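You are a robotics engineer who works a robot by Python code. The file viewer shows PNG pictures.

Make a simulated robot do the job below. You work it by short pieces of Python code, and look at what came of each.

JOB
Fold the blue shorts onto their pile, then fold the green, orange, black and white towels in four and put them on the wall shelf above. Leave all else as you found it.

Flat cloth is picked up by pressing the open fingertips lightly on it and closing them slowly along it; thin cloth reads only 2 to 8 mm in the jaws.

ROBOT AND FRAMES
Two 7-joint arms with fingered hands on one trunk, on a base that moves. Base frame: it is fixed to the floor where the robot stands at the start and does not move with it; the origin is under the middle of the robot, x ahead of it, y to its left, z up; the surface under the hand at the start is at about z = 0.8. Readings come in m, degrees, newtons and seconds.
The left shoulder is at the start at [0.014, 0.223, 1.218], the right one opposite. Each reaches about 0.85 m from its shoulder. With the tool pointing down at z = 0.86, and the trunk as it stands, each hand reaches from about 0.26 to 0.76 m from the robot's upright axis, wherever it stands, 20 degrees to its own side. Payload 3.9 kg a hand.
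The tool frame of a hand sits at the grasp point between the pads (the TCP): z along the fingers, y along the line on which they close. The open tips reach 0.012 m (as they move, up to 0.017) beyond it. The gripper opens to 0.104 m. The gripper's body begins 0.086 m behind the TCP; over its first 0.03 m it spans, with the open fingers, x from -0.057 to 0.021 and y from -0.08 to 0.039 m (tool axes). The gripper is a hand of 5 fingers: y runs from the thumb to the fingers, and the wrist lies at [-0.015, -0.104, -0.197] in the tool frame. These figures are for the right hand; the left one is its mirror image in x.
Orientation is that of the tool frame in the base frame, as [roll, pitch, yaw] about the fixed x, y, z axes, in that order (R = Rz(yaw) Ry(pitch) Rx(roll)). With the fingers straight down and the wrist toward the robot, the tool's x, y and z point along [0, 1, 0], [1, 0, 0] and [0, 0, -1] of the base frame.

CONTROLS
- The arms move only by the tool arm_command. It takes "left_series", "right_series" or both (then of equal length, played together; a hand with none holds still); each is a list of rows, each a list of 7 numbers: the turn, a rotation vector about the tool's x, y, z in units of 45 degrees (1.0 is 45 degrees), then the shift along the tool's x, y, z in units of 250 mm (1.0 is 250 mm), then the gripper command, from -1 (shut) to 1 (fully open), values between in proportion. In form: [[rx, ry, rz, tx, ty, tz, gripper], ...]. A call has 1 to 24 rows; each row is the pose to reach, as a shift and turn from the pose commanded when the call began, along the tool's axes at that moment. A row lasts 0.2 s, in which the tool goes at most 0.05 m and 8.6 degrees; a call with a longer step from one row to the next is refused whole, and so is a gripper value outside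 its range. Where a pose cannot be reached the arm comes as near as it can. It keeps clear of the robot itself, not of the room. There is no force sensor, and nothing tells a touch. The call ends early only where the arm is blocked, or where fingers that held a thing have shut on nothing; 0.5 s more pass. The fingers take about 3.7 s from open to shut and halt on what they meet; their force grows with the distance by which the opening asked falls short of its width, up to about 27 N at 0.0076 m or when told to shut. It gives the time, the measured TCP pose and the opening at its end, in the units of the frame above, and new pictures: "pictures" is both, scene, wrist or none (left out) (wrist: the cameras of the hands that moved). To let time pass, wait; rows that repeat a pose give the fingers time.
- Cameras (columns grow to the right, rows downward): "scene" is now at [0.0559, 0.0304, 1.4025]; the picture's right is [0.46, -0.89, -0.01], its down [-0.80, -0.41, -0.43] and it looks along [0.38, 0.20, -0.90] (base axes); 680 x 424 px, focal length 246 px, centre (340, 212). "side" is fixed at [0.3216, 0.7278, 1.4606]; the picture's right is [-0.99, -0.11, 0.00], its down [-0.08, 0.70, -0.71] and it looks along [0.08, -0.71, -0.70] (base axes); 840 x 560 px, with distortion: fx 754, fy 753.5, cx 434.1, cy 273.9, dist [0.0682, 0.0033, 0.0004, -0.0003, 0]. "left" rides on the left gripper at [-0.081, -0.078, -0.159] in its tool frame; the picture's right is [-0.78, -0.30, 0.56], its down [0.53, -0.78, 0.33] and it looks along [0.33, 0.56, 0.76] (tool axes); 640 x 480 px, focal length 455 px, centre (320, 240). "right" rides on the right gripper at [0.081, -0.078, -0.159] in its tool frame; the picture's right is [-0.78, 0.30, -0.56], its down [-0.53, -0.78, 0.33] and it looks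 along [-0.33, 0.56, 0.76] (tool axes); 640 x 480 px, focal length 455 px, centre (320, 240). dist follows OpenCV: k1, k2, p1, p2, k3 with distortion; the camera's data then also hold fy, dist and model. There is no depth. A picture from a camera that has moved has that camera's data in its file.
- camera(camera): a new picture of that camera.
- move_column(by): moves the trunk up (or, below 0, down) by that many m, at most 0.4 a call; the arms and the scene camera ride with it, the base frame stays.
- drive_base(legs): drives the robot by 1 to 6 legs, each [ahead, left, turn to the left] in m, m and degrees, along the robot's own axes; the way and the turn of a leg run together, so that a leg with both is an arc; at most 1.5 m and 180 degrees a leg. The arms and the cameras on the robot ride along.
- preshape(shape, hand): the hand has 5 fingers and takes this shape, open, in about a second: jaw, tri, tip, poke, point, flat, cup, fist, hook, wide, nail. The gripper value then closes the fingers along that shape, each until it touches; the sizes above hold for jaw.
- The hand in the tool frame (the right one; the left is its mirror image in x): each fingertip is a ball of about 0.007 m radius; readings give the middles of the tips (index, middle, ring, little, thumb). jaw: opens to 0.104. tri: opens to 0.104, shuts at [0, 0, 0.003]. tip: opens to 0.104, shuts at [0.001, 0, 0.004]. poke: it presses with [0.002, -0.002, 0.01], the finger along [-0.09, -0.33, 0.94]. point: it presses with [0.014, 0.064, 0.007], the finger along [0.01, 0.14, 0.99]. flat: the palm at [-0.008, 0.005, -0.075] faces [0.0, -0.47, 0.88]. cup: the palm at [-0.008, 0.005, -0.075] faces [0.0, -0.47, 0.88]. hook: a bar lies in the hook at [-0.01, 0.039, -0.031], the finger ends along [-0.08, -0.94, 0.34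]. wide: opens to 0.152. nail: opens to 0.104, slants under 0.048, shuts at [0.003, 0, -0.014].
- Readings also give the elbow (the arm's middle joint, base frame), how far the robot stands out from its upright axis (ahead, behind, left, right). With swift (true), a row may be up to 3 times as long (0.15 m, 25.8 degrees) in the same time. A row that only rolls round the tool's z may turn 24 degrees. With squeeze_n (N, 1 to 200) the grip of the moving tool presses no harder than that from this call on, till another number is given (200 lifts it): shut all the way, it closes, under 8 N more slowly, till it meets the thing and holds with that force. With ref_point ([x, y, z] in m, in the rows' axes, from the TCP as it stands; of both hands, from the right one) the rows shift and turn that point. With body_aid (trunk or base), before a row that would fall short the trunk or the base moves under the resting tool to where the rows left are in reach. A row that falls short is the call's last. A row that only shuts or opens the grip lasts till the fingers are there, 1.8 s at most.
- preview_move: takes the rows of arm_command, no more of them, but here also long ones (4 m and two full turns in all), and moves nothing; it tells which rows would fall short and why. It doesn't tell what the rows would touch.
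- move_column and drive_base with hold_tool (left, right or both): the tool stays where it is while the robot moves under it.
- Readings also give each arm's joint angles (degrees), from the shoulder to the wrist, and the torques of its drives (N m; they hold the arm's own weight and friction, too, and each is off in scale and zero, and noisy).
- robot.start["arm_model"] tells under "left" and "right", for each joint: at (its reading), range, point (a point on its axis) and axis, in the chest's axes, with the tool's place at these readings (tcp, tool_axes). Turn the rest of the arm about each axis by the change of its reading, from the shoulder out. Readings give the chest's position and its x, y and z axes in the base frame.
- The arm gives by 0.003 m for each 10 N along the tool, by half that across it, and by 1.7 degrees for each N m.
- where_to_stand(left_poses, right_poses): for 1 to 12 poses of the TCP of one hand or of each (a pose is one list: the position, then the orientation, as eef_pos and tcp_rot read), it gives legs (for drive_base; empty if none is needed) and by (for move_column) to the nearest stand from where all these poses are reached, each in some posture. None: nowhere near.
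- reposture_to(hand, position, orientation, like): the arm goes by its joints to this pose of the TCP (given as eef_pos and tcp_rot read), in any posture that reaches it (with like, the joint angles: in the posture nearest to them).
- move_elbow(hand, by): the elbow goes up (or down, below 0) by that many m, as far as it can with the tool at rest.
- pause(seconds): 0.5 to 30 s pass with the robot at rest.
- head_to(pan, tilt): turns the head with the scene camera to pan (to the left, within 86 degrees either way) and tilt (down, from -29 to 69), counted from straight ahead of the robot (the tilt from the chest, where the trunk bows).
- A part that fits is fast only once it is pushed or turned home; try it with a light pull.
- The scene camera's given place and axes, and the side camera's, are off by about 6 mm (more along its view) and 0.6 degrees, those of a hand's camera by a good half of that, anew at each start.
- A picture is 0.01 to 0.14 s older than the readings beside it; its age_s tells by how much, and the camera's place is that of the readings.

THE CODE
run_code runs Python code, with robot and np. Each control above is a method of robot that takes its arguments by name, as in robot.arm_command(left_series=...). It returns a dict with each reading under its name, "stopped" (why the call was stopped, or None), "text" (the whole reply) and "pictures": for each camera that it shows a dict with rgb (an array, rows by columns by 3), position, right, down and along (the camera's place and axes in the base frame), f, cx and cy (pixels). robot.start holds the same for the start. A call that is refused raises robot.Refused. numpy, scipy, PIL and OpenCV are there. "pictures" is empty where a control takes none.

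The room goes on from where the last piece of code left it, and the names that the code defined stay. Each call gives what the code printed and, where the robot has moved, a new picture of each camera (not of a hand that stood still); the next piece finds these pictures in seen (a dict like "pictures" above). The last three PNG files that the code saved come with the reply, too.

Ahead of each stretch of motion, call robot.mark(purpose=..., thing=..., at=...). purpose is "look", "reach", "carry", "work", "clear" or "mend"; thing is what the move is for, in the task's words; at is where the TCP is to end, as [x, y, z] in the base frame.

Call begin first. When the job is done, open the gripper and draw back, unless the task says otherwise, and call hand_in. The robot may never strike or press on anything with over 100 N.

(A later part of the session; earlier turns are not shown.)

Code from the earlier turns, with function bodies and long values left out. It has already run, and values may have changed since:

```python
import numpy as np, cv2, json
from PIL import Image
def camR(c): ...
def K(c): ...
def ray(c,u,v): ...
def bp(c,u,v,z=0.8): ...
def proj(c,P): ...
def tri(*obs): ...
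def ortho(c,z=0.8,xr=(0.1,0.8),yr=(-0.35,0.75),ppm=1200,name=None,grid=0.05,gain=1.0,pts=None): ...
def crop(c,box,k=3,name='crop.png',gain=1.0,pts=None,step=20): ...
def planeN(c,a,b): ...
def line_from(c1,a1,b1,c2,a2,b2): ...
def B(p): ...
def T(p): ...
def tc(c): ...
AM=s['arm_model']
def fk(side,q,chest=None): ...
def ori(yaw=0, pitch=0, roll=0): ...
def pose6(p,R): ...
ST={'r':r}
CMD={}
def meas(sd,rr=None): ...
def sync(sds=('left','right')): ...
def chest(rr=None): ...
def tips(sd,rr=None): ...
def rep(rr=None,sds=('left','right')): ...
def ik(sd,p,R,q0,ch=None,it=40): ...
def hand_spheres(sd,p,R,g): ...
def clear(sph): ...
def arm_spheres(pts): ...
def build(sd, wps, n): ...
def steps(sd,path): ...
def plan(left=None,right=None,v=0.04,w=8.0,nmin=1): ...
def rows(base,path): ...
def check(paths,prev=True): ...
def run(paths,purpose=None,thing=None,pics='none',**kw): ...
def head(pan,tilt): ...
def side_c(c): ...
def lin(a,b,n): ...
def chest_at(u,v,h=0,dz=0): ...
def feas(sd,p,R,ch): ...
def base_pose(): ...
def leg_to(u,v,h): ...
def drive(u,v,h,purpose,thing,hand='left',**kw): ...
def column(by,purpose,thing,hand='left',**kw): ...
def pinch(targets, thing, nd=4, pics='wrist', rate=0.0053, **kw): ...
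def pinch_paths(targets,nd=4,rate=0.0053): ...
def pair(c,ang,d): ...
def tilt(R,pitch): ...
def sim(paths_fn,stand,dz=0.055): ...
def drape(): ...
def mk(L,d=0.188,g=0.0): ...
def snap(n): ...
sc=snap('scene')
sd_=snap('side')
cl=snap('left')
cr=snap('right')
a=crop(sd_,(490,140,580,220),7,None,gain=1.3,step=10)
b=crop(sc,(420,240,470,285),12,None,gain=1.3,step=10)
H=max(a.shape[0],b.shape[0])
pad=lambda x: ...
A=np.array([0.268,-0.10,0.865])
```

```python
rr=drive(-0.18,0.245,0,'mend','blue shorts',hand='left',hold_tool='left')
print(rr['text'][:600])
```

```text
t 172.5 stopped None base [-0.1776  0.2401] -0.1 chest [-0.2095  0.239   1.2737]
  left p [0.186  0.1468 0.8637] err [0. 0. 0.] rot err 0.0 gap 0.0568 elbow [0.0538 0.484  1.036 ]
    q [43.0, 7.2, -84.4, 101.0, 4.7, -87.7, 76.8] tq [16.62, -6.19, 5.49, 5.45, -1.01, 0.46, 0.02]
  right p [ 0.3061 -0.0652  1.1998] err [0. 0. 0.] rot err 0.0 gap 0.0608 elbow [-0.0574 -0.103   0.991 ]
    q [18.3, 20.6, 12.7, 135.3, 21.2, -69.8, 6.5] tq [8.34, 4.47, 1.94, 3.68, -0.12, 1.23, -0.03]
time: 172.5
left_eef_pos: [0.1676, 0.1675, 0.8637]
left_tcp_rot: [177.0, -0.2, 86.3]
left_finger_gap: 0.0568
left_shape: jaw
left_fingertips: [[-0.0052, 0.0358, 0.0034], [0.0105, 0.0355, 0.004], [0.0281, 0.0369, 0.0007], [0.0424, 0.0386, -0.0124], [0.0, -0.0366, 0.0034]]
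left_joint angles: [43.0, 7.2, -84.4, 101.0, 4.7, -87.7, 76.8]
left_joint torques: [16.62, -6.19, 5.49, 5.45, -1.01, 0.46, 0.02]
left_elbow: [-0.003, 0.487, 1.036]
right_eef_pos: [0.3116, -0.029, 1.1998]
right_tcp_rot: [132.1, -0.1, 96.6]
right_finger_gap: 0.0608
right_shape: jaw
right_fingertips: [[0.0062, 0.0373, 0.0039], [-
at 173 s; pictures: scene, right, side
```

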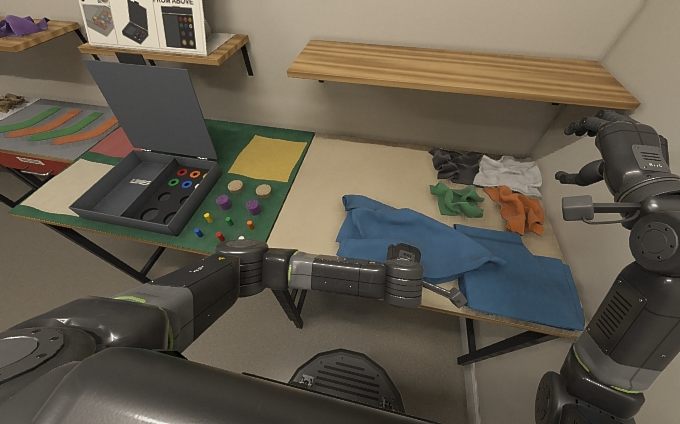

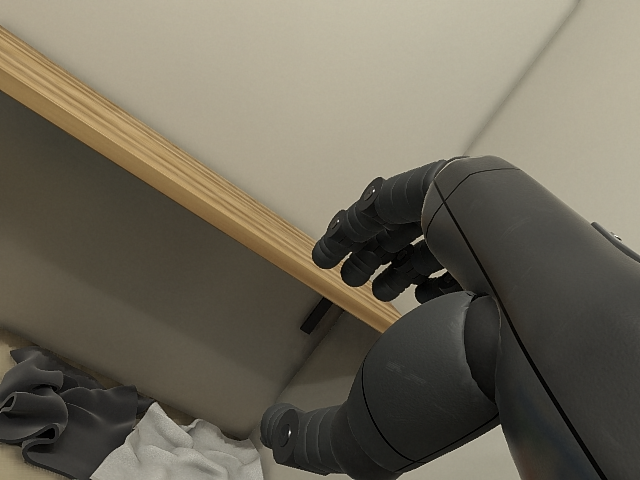

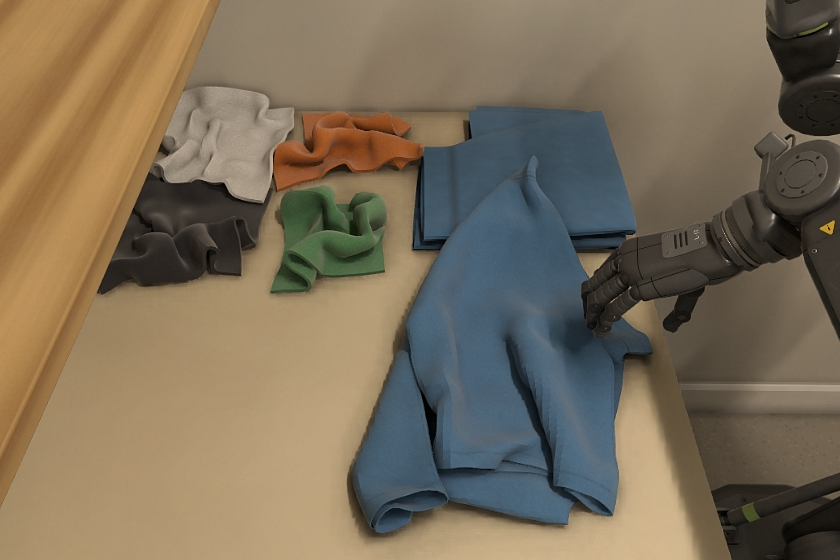

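```python
RA=ori(170,-12,-12)
P=plan(right=[((0.30,-0.07,1.10),ori(55,15,-5),0.055),((0.28,-0.085,0.99),ori(120,-5,-10),0.05),((0.268,-0.098,0.915),RA,0.05)],w=8.3)
check(P)
```

```text
right 28 rows ikerr 0.0002 q [  49.   42.  -43.   71.   78. -112. -156.] elbow [ 0.027 -0.195  1.118] {'wall': (0.064, 'elbow')}
preview: every row is in reach
right fingertips at the last pose, as now bent (base frame): [[0.243, -0.069, 0.902], [0.242, -0.052, 0.905], [0.241, -0.036, 0.912], [0.237, -0.025, 0.928], [0.316, -0.068, 0.92]]
at 173 s; pictures: scene, side
```

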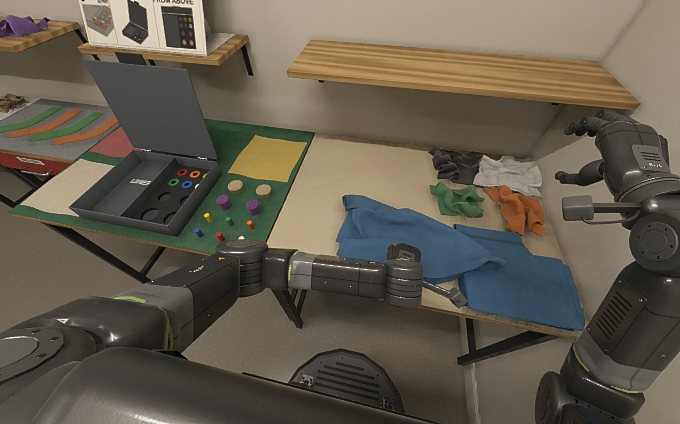

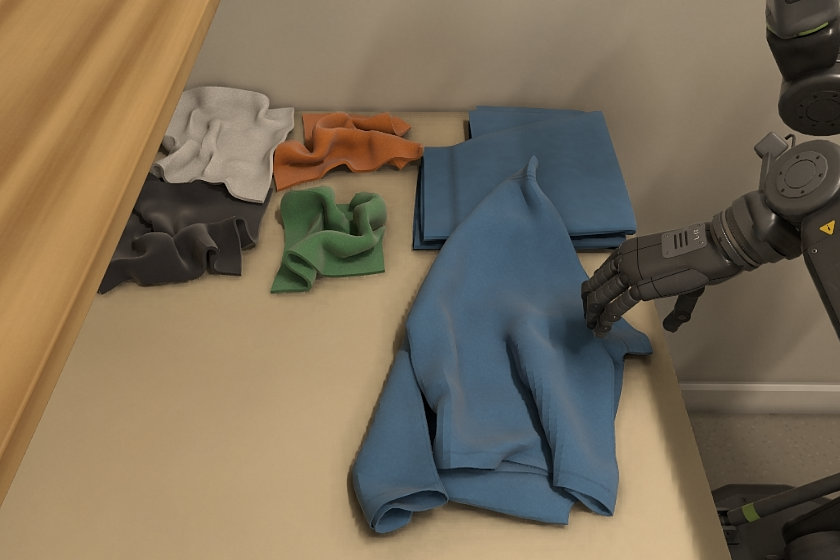

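```python
rr=run(P,'reach','blue shorts',pics='wrist');rep()
cr=snap('right');sd_=snap('side')
tp=tips('right');print(tp)
crop(cr,(120,160,520,480),3,'a.png',gain=1.5,pts=[(0.2643,-0.1126,0.8781),(0.2722,-0.0727,0.8783)])
crop(sd_,(440,60,640,240),5,'b.png',gain=1.3,pts=tp)
```

```text
t 179.0 stopped None base [-0.1776  0.2399] -0.1 chest [-0.2092  0.2376  1.2739]
  left p [0.186  0.1465 0.8639] err [-0.     -0.0003  0.0002] rot err 0.0 gap 0.0568 elbow [0.054 0.485 1.036]
    q [43.0, 7.4, -84.4, 101.3, 4.6, -87.7, 76.8] tq [16.06, -5.92, 5.09, 5.98, -1.06, 0.42, 0.05]
  right p [ 0.2679 -0.0988  0.9149] err [-0.0001 -0.0008 -0.0001] rot err 0.3 gap 0.051 elbow [ 0.029  -0.2078  1.144 ]
    q [54.2, 46.1, -54.9, 71.3, 85.8, -106.6, -154.6] tq [13.85, 4.01, 5.18, 2.22, 0.28, -0.47, -0.03]
[[ 0.2379 -0.0988  0.9037]
 [ 0.239  -0.0822  0.9058]
 [ 0.239  -0.0675  0.9128]
 [ 0.2364 -0.0537  0.9285]
 [ 0.2999 -0.1034  0.9198]]
at 179 s; pictures: scene, right, side, a.png, b.png
```

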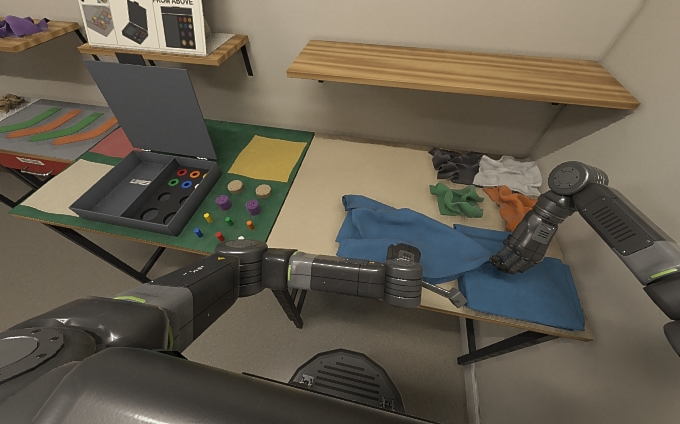

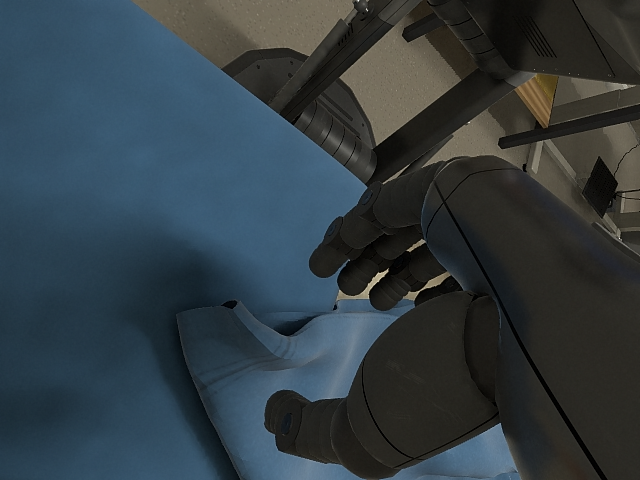

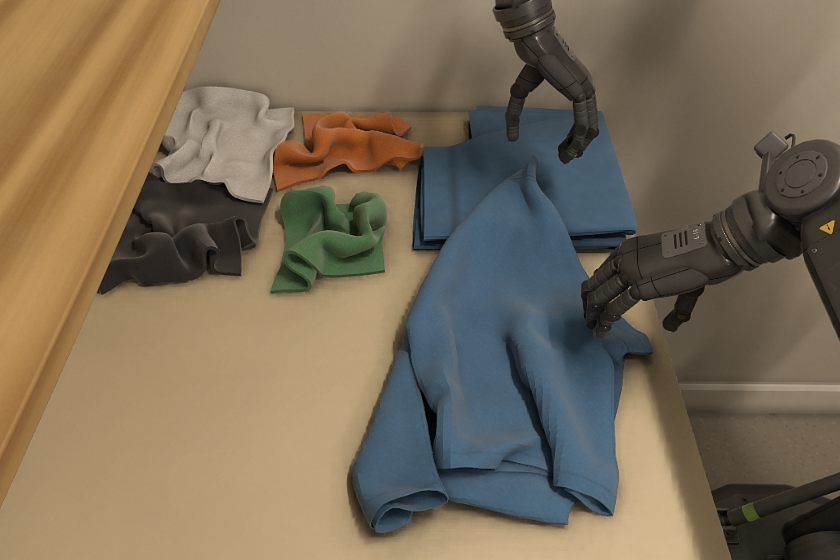

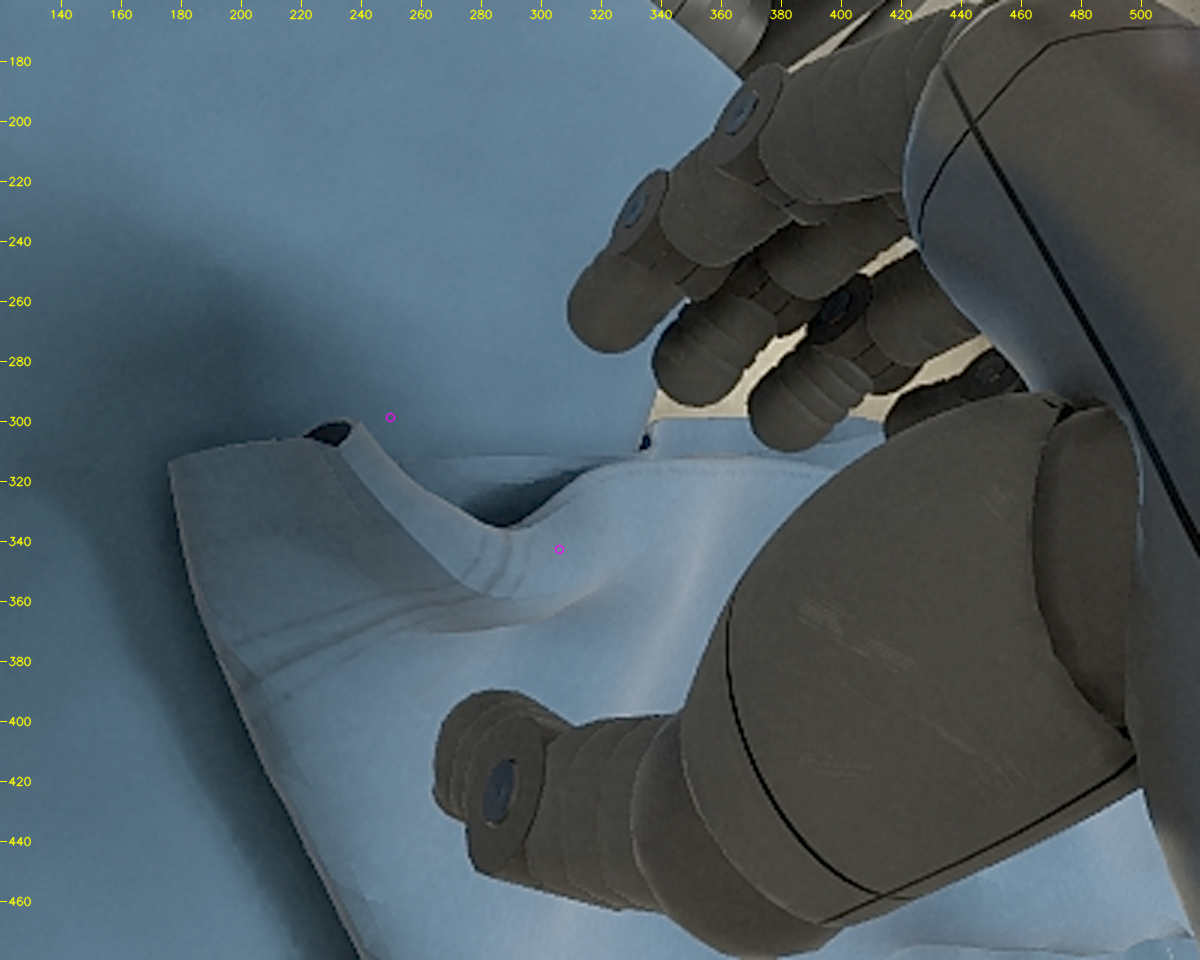

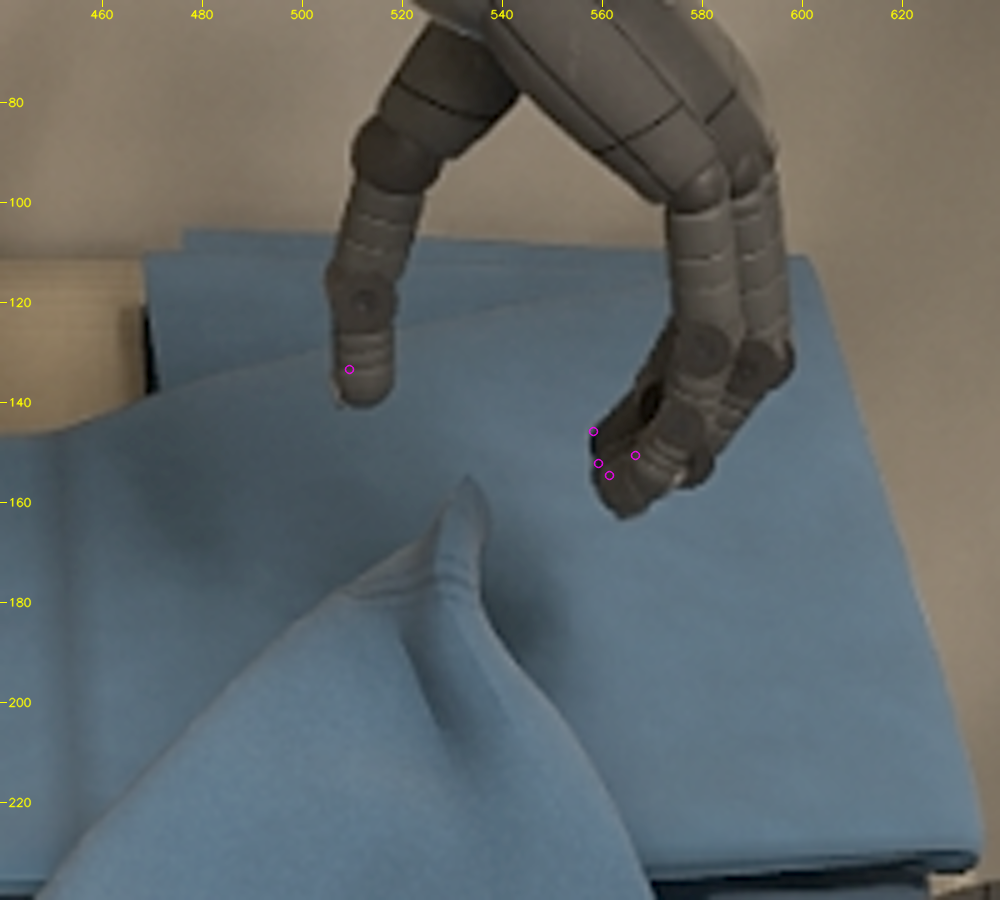

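```python
sc=snap('scene')
print(tri((cr,237,300),(sd_,533-3,155-3)))
print(tri((cr,284,348),(sd_,531-3,175-3)))
print(tri((cr,200,388),(sd_,509-3,178-3)))
print(bp(cr,176,314,0.845),bp(cr,176,314,0.835))
```

```text
(array([ 0.2682, -0.1195,  0.8797]), [0.0006, 0.0006])
(array([ 0.2767, -0.0822,  0.8755]), [0.002, 0.002])
(array([ 0.3045, -0.1056,  0.8537]), [0.0053, 0.0053])
[ 0.2811 -0.1296  0.845 ] [ 0.2804 -0.1256  0.835 ]
at 179 s; pictures: none, as the robot has not moved
```

```python
def side_c(c):
    d=tc(c);d['cx']=d['cx']+SF[0];d['cy']=d['cy']+SF[1];return d
SF=[0,-1]
p,R,g=CMD['right']
a=(np.array([0.274,-0.101,0.863]),R,0.04);b=(np.array([0.276,-0.101,0.861]),R,0.0)
P={'right':build('right',[a],4)+lin(a,b,7)+[b]*2}
rr=run(P,'reach','blue shorts',pics='wrist');rep(sds=['right'])
cr=snap('right');sd_=snap('side')
crop(cr,(160,160,560,480),3,'a.png',gain=1.5)
crop(sd_,(440,60,640,240),5,'b.png',gain=1.3,pts=tips('right'))
```

```text
t 183.0 stopped None base [-0.1776  0.2399] -0.1 chest [-0.2091  0.2377  1.2739]
  right p [ 0.2765 -0.1014  0.8612] err [ 0.0005 -0.0004  0.0002] rot err 0.2 gap 0.0063 elbow [ 0.0371 -0.1896  1.126 ]
    q [52.0, 41.8, -56.5, 62.0, 82.1, -101.6, -160.8] tq [13.63, 3.98, 5.27, 2.69, 0.31, -0.45, 0.03]
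at 183 s; pictures: scene, right, side, a.png, b.png
```

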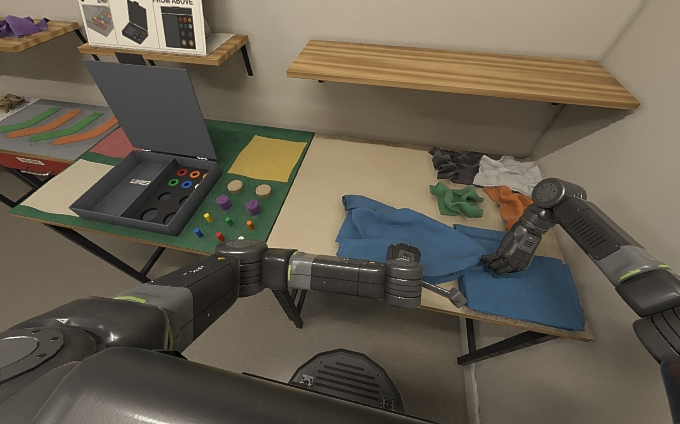

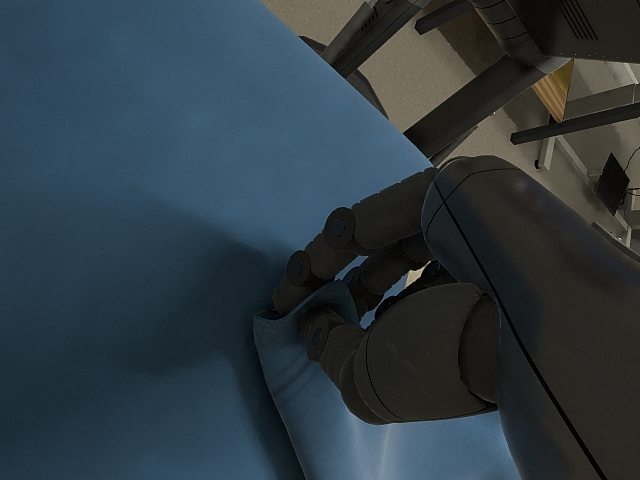

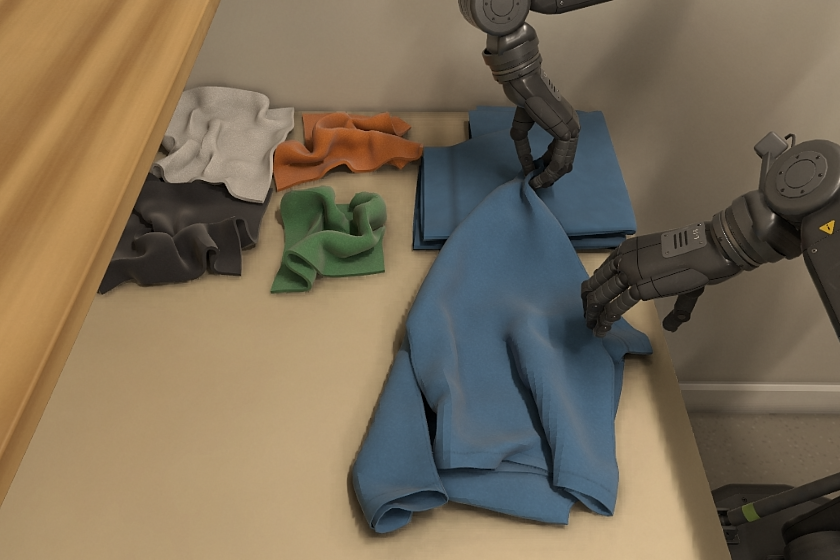

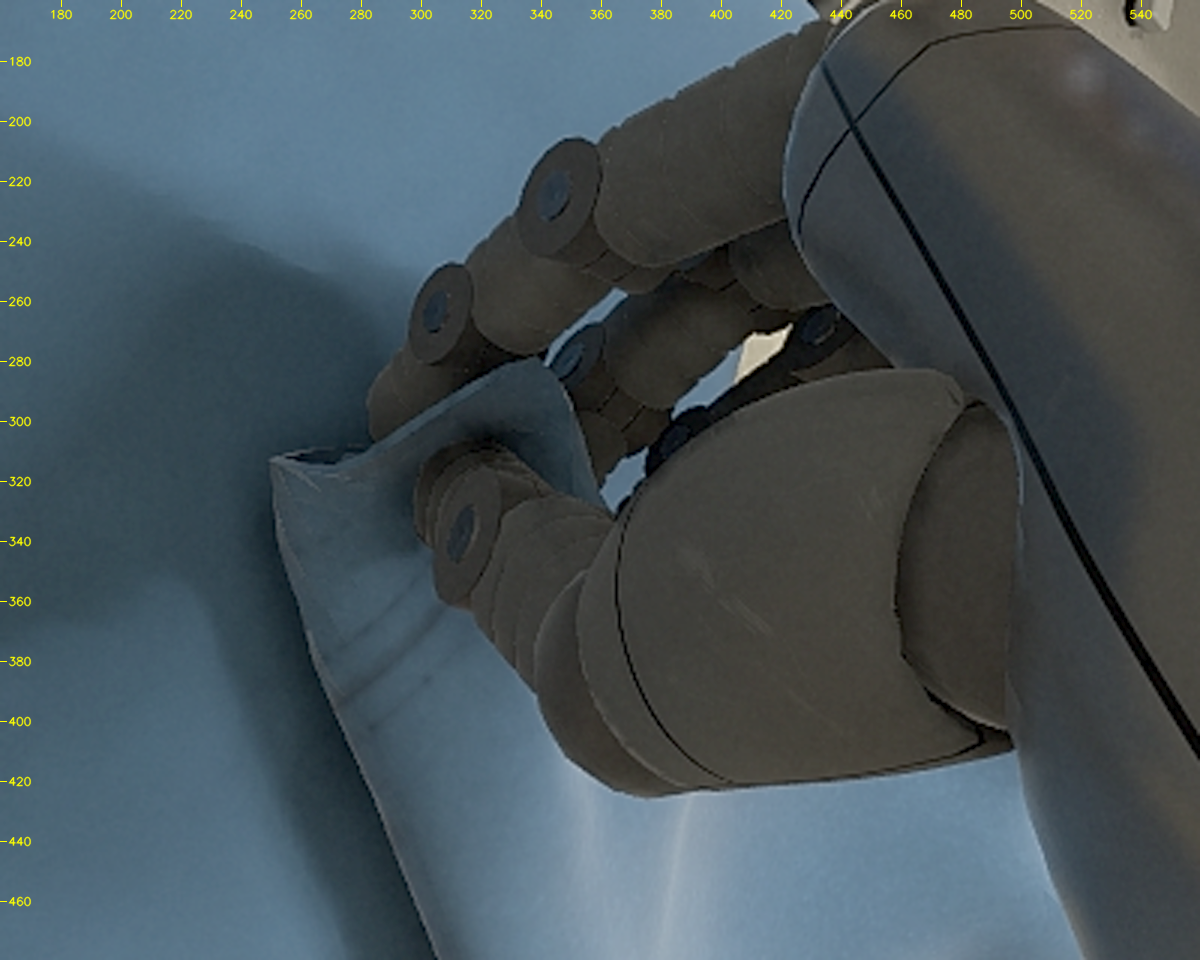

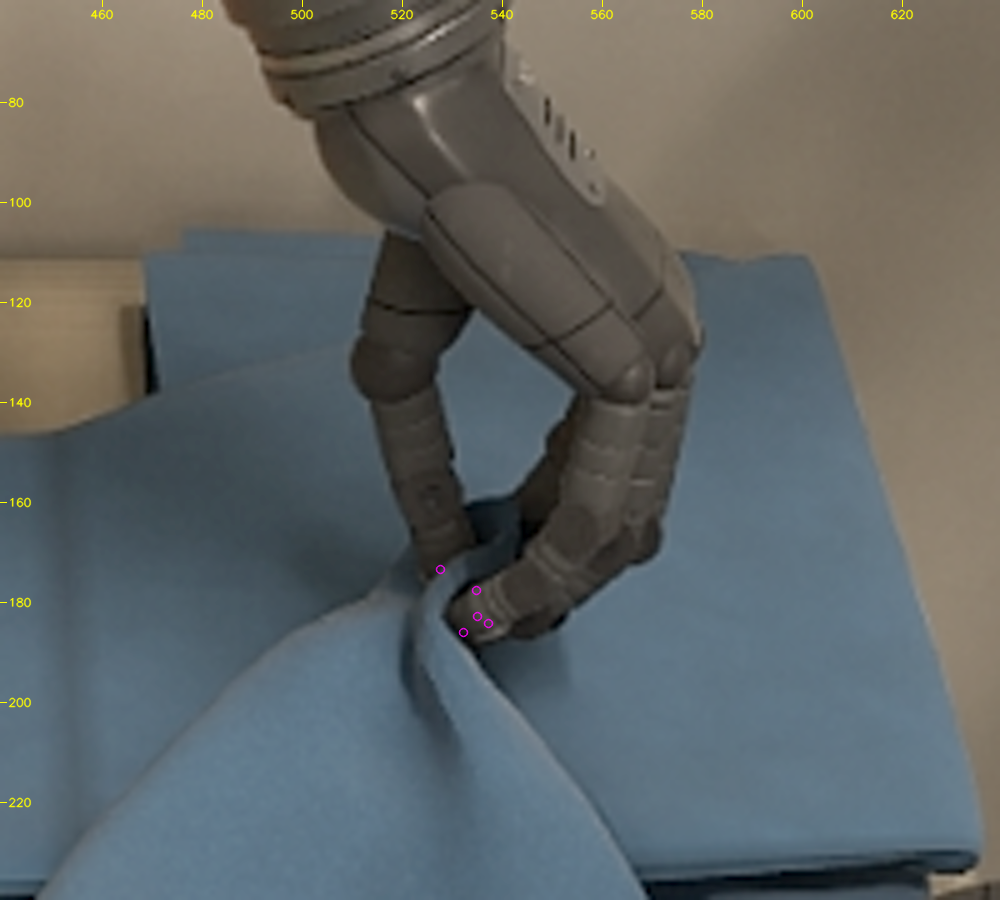

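```python
P=plan(right=[((0.30,-0.085,0.91),ori(135,-8,-8),0),((0.345,-0.055,0.955),ori(80,0,0),0)],left=[((0.176,0.128,0.858),ori(-15,3),0.048)])
check(P)
rr=run(P,'carry','blue shorts',pics='wrist');rep()
cl=snap('left');sd_=snap('side')
ortho(cl,0.805,(0.11,0.36),(-0.05,0.25),3200,'a.png',grid=0.02,gain=1.6)
crop(sd_,(330,60,730,560),2,'b.png',gain=1.3)
```

```text
left 15 rows ikerr 0.0000 q [ 43.   6. -86. 100.   5. -84.  75.] elbow [0.054 0.475 1.036] {}
right 15 rows ikerr 0.0003 q [ 52.  41. -39.  64.  89. -85. -71.] elbow [ 0.041 -0.189  1.127] {'pile': (0.052, 'f')}
hand-hand (np.float64(0.16710278687728994), 'f', 'f')
preview: every row is in reach
left fingertips at the last pose, as now bent (base frame): [[0.194, 0.137, 0.856], [0.197, 0.154, 0.856], [0.2, 0.171, 0.86], [0.204, 0.185, 0.872], [0.123, 0.154, 0.853]]
right fingertips at the last pose, as now bent (base frame): [[0.337, -0.01, 0.952], [0.362, -0.002, 0.95], [0.378, -0.011, 0.954], [0.392, -0.011, 0.967], [0.352, -0.009, 0.957]]
t 188.2 stopped None base [-0.1776  0.2399] -0.1 chest [-0.2089  0.2377  1.273 ]
  left p [0.1761 0.1288 0.8582] err [0.0001 0.0008 0.0002] rot err 0.4 gap 0.0482 elbow [0.053  0.4771 1.033 ]
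    q [42.6, 6.1, -85.6, 100.3, 4.7, -84.9, 74.8] tq [16.05, -5.63, 5.46, 5.95, -0.98, 0.54, 0.07]
  right p [ 0.3453 -0.0556  0.9554] err [ 0.0003 -0.0006  0.0004] rot err 0.1 gap 0.0006 elbow [ 0.0399 -0.192   1.132 ]
    q [52.8, 41.7, -41.1, 64.8, 91.1, -83.6, -70.7] tq [14.96, 4.82, 5.87, 3.72, 0.63, 0.3, -0.05]
at 188 s; pictures: scene, right, left, side, a.png, b.png
```

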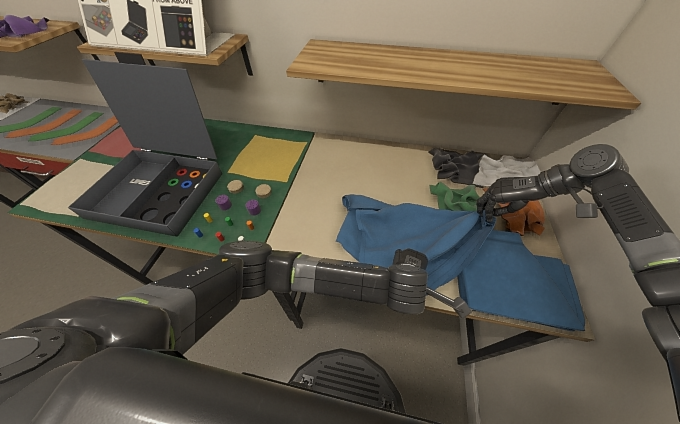

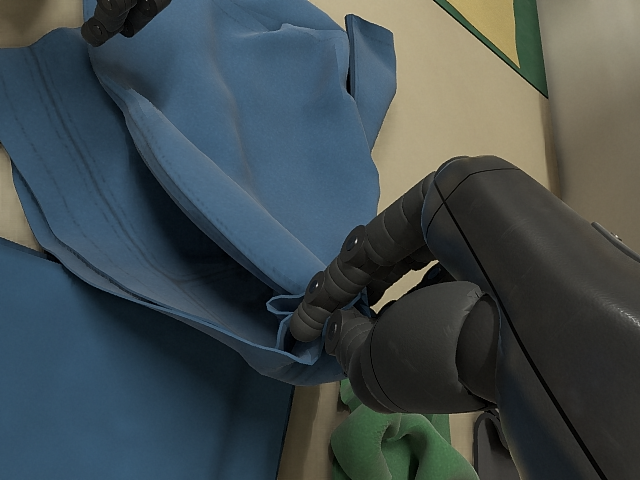

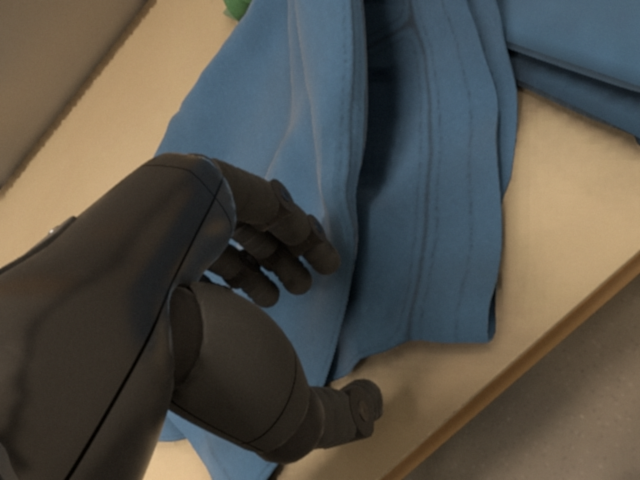

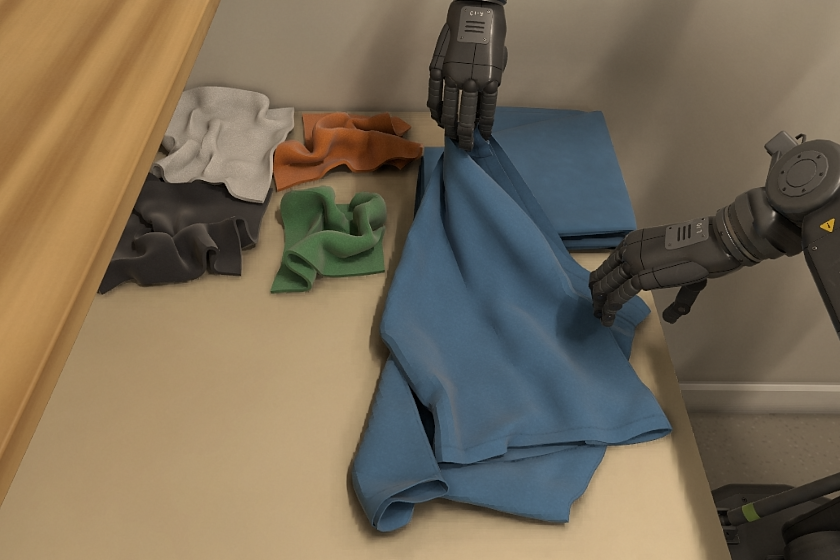

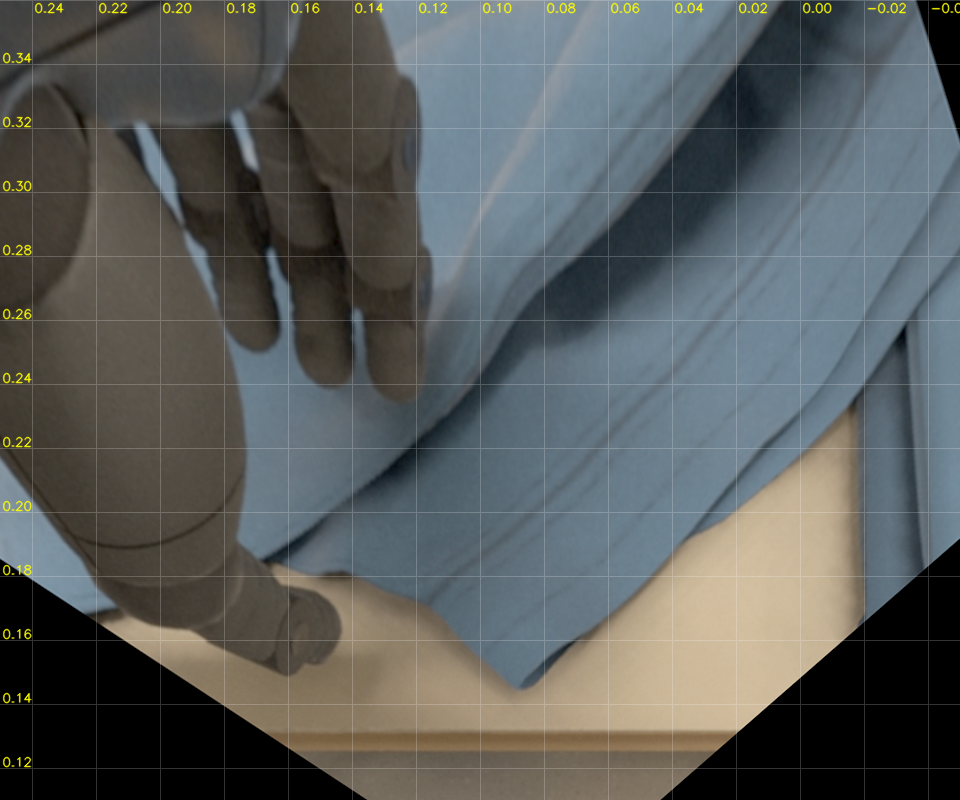

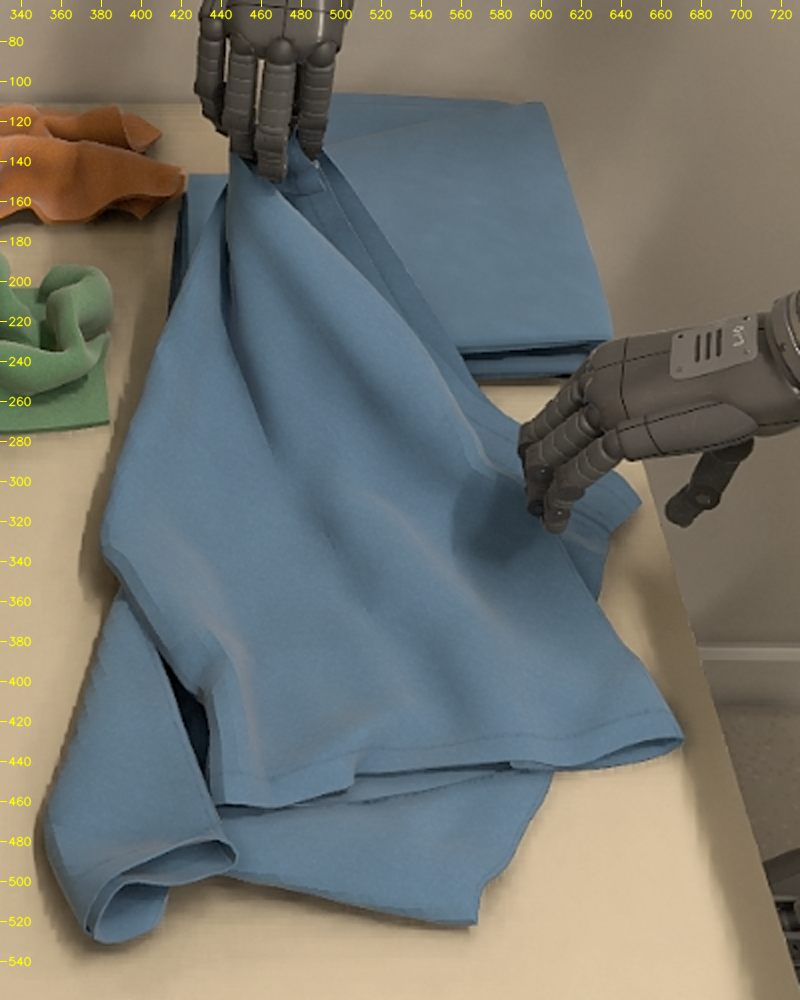

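```python
cr=snap('right')
crop(cr,(220,240,440,420),5,'a.png',gain=1.7,pts=tips('right'))
crop(sd_,(410,80,540,200),8,'b.png',gain=1.5,pts=tips('right'),step=10)
print(ST['r']['right_fingertips'])
print(tri((cl,490,343),(sd_,650,311)),tri((cl,411,343),(sd_,634,329)))
```

```text
[[0.0056, 0.0012, 0.0023], [-0.0121, 0.0165, 0.0069], [-0.0283, 0.0061, 0.0011], [-0.0435, 0.0039, -0.0123], [-0.0062, 0.0085, -0.0043]]
(array([0.1451, 0.0877, 0.8041]), [0.0013, 0.0013]) (array([0.1698, 0.116 , 0.805 ]), [0.0009, 0.0009])
at 191 s; pictures: a.png, b.png
```

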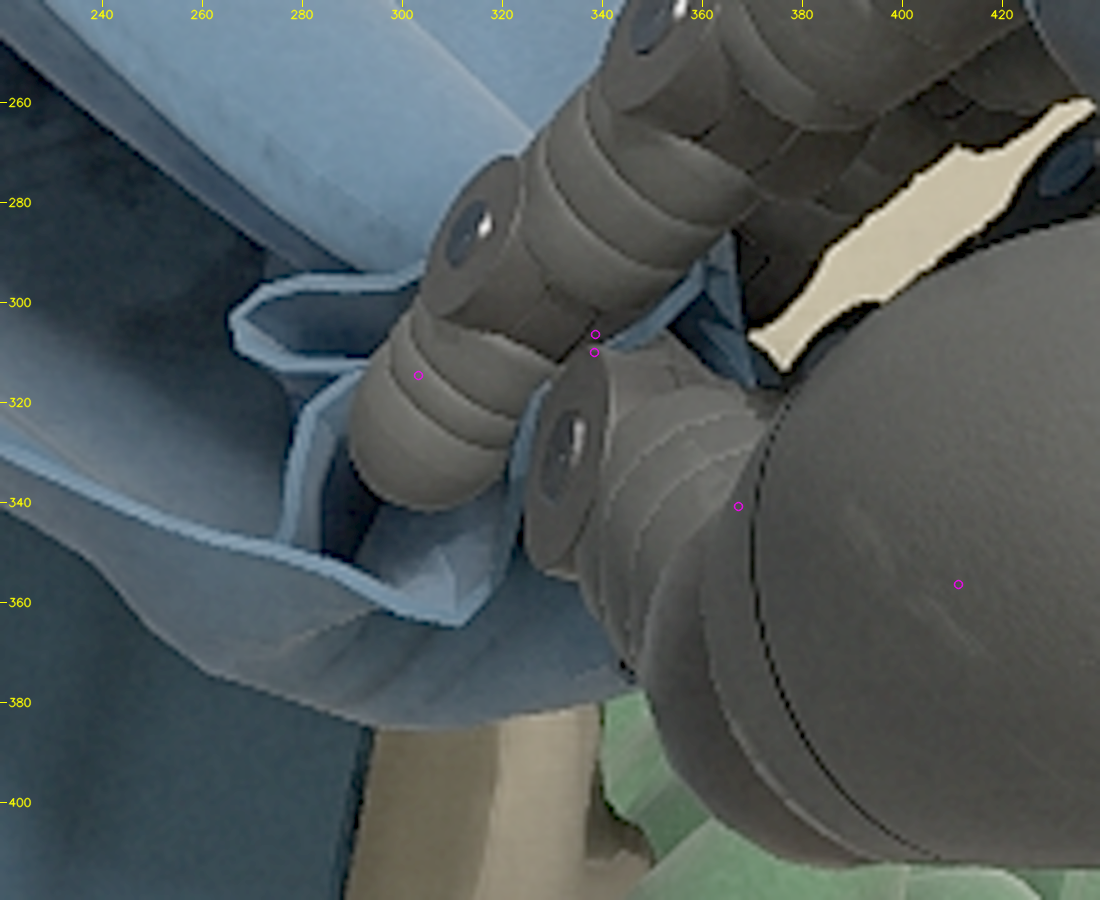

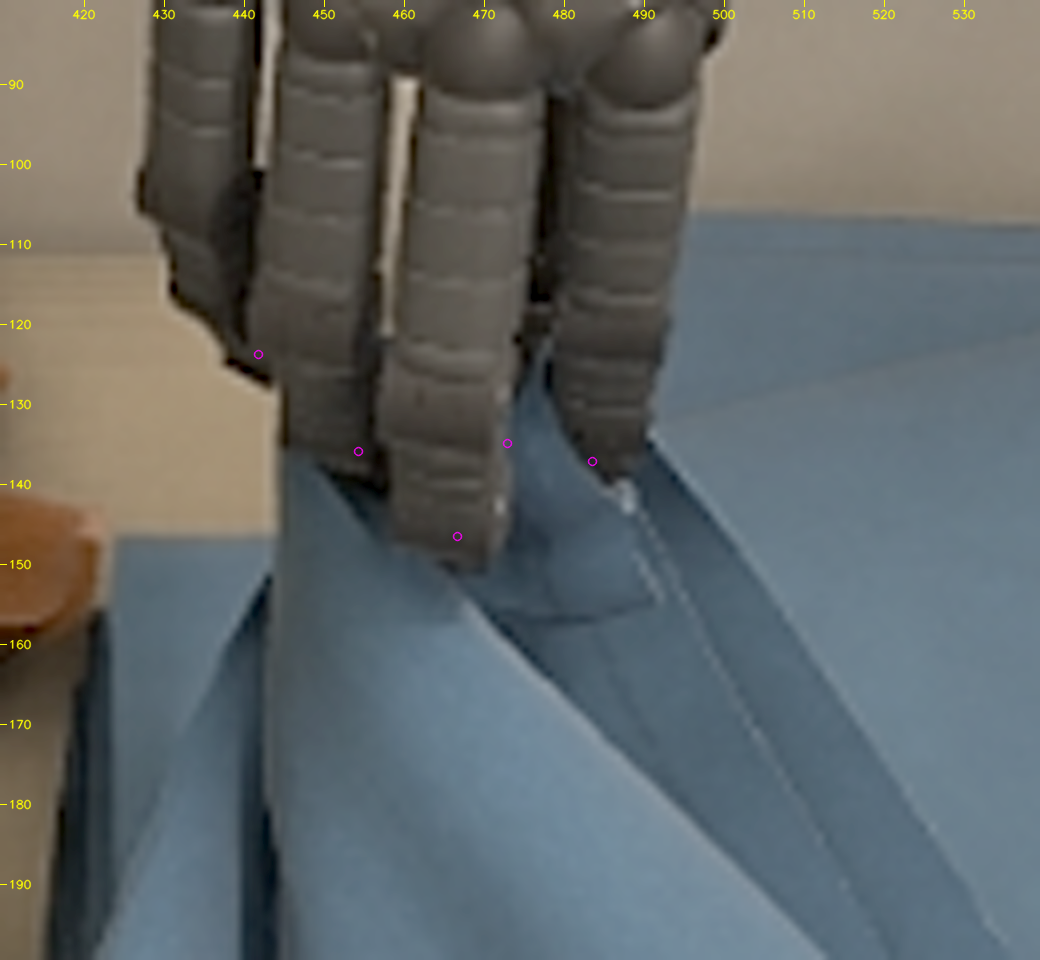

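```python
RB=ori(28,3)
dn=np.array([0.1765,0.0755,0.8105]);en=np.array([0.190,0.0825,0.8105])
g0=0.044
P1=plan(left=[((0.176,0.085,0.842),ori(20,3),g0),(dn,RB,g0)])
a=(dn,RB,g0);b=(en,RB,0.0)
P={'left':P1['left']+lin(a,b,9)+[b]*2}
check(P)
for sd in ['left']:
    print(min(np.linalg.norm(a_[0]-b_[0])-a_[1]-b_[1] for l in P['left'] for a_ in hand_spheres('left',*l) for b_ in hand_spheres('right',*CMD['right'])))
print([ (np.round(c,3),n) for c,r_,n in hand_spheres('left',dn,RB,g0)][:2])
```

```text
left 18 rows ikerr 0.0000 q [ 35. -19. -80.  63.  -7. -99. 103.] elbow [0.008 0.335 1.028] {'table': (0.043, 'f'), 'pile': (0.059, 'th')}
preview: left hand would fall short: row 6, 7, 8, 9, 10, 11, 12, 13, 14, 15, 16, 17, 18 (row 6: the arm would meet the robot's body; short by 0.008 m and 3.0 degrees; the last pose is in reach with the trunk moved by -0.05 m; with body_aid the robot looks for a place from which the rows are in reach)
left fingertips at the last pose, as now bent (base frame): [[0.209, 0.118, 0.809], [0.198, 0.132, 0.808], [0.189, 0.146, 0.812], [0.182, 0.159, 0.825], [0.153, 0.087, 0.806]]
0.13483645944226236
[(array([0.069, 0.035, 1.002]), 'wrist'), (array([ 0.138, -0.036,  0.965]), 'cam')]
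at 191 s; pictures: scene, side
```

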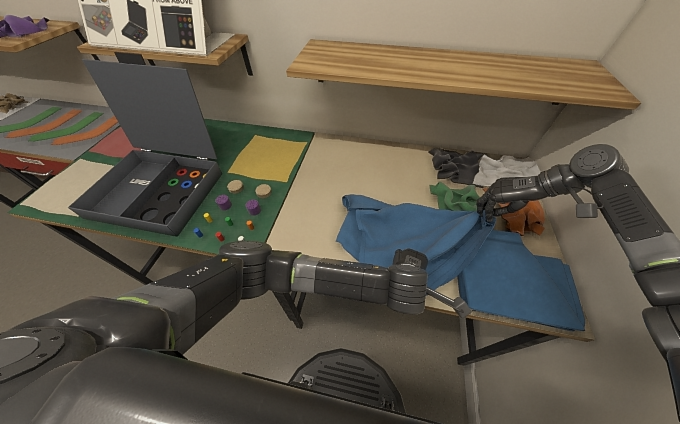

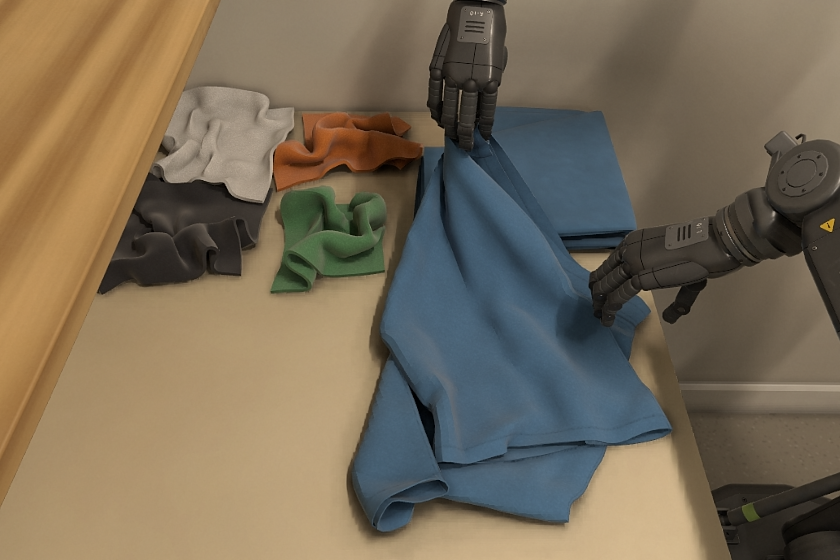

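```python
def bpath(yaw,rol,g0=0.044):
    RB=ori(yaw,3,rol);d=np.array([np.cos(np.radians(yaw)),np.sin(np.radians(yaw)),0])
    E=np.array([0.160,0.070,0.8108]);dn=E+d*(-0.013+(g0+0.0156)/2);en=dn+d*0.014
    P1=plan(left=[(dn+[0,0.01,0.03],ori(yaw-6,3,rol),g0),(dn,RB,g0)])
    a=(dn,RB,g0);b=(en,RB,0.0)
    return {'left':P1['left']+lin(a,b,9)+[b]*2}
for yaw,rol in [(22,-6),(16,-6),(10,-5)]:
    print(yaw,rol);check(bpath(yaw,rol))
```

```text
22 -6
left 17 rows ikerr 0.0000 q [ 34. -13. -81.  72.  -9. -94. 103.] elbow [0.007 0.368 1.014] {'table': (0.044, 'f'), 'pile': (0.07, 'th')}
preview: every row is in reach
left fingertips at the last pose, as now bent (base frame): [[0.209, 0.114, 0.81], [0.2, 0.128, 0.808], [0.192, 0.144, 0.809], [0.186, 0.158, 0.82], [0.15, 0.088, 0.807]]
16 -6
left 17 rows ikerr 0.0000 q [ 35. -11. -82.  75.  -8. -90.  99.] elbow [0.013 0.378 1.014] {'table': (0.044, 'f'), 'pile': (0.072, 'th')}
preview: every row is in reach
left fingertips at the last pose, as now bent (base frame): [[0.211, 0.107, 0.81], [0.204, 0.123, 0.808], [0.198, 0.139, 0.809], [0.193, 0.154, 0.82], [0.15, 0.088, 0.807]]
10 -5
left 15 rows ikerr 0.0000 q [ 36. -10. -83.  76.  -6. -87.  94.] elbow [0.019 0.385 1.016] {'table': (0.044, 'f'), 'pile': (0.074, 'th')}
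preview: every row is in reach
left fingertips at the last pose, as now bent (base frame): [[0.213, 0.101, 0.809], [0.207, 0.117, 0.808], [0.203, 0.134, 0.809], [0.199, 0.15, 0.821], [0.15, 0.088, 0.807]]
at 191 s; pictures: scene, side
```

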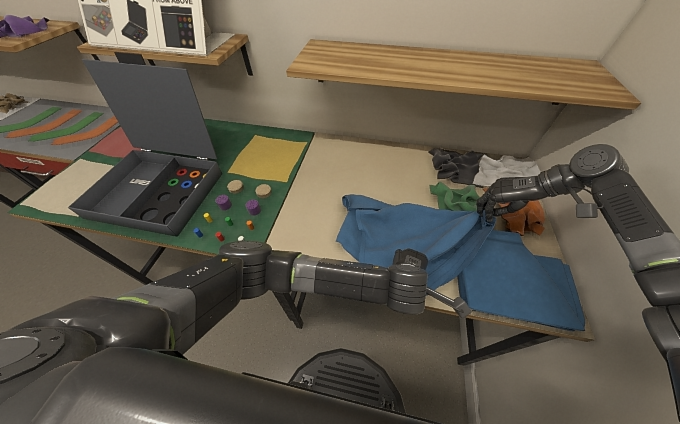

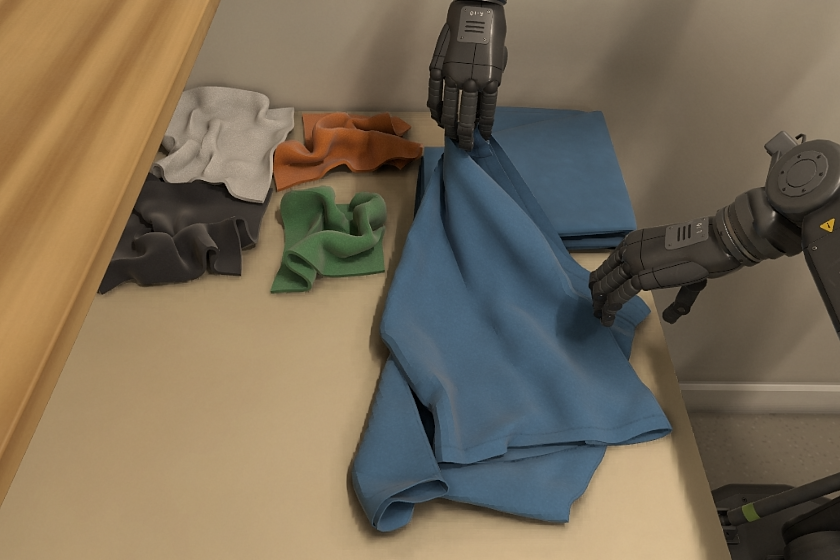

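```python
P=bpath(22,-5)
rr=run(P,'reach','blue shorts',pics='wrist');rep()
cl=snap('left');sd_=snap('side')
crop(cl,(200,200,480,440),4,'a.png',gain=1.7,pts=tips('left'))
crop(sd_,(560,220,720,380),6,'b.png',gain=1.5,step=10)
print(rr['left_fingertips'])
```

```text
t 195.1 stopped None base [-0.1776  0.2399] -0.1 chest [-0.2094  0.2368  1.2741]
  left p [0.1891 0.0816 0.8134] err [0.0006 0.0001 0.0026] rot err 0.1 gap 0.0043 elbow [0.0273 0.3693 1.03  ]
    q [38.8, -13.0, -86.6, 71.9, -1.9, -95.0, 107.0] tq [12.04, -7.7, 2.78, 4.11, 0.1, -0.23, -0.07]
  right p [ 0.3453 -0.0557  0.9553] err [ 0.0003 -0.0007  0.0003] rot err 0.1 gap 0.0006 elbow [ 0.04  -0.191  1.133]
    q [52.8, 41.5, -41.2, 64.6, 91.0, -83.6, -70.8] tq [14.5, 5.02, 5.77, 4.09, 0.63, 0.33, 0.06]
[[-0.0015, 0.0121, 0.004], [0.0106, 0.0037, 0.002], [0.0279, 0.0047, 0.0001], [0.0437, 0.0062, -0.0122], [-0.0014, 0.0014, -0.0018]]
at 195 s; pictures: scene, left, side, a.png, b.png
```

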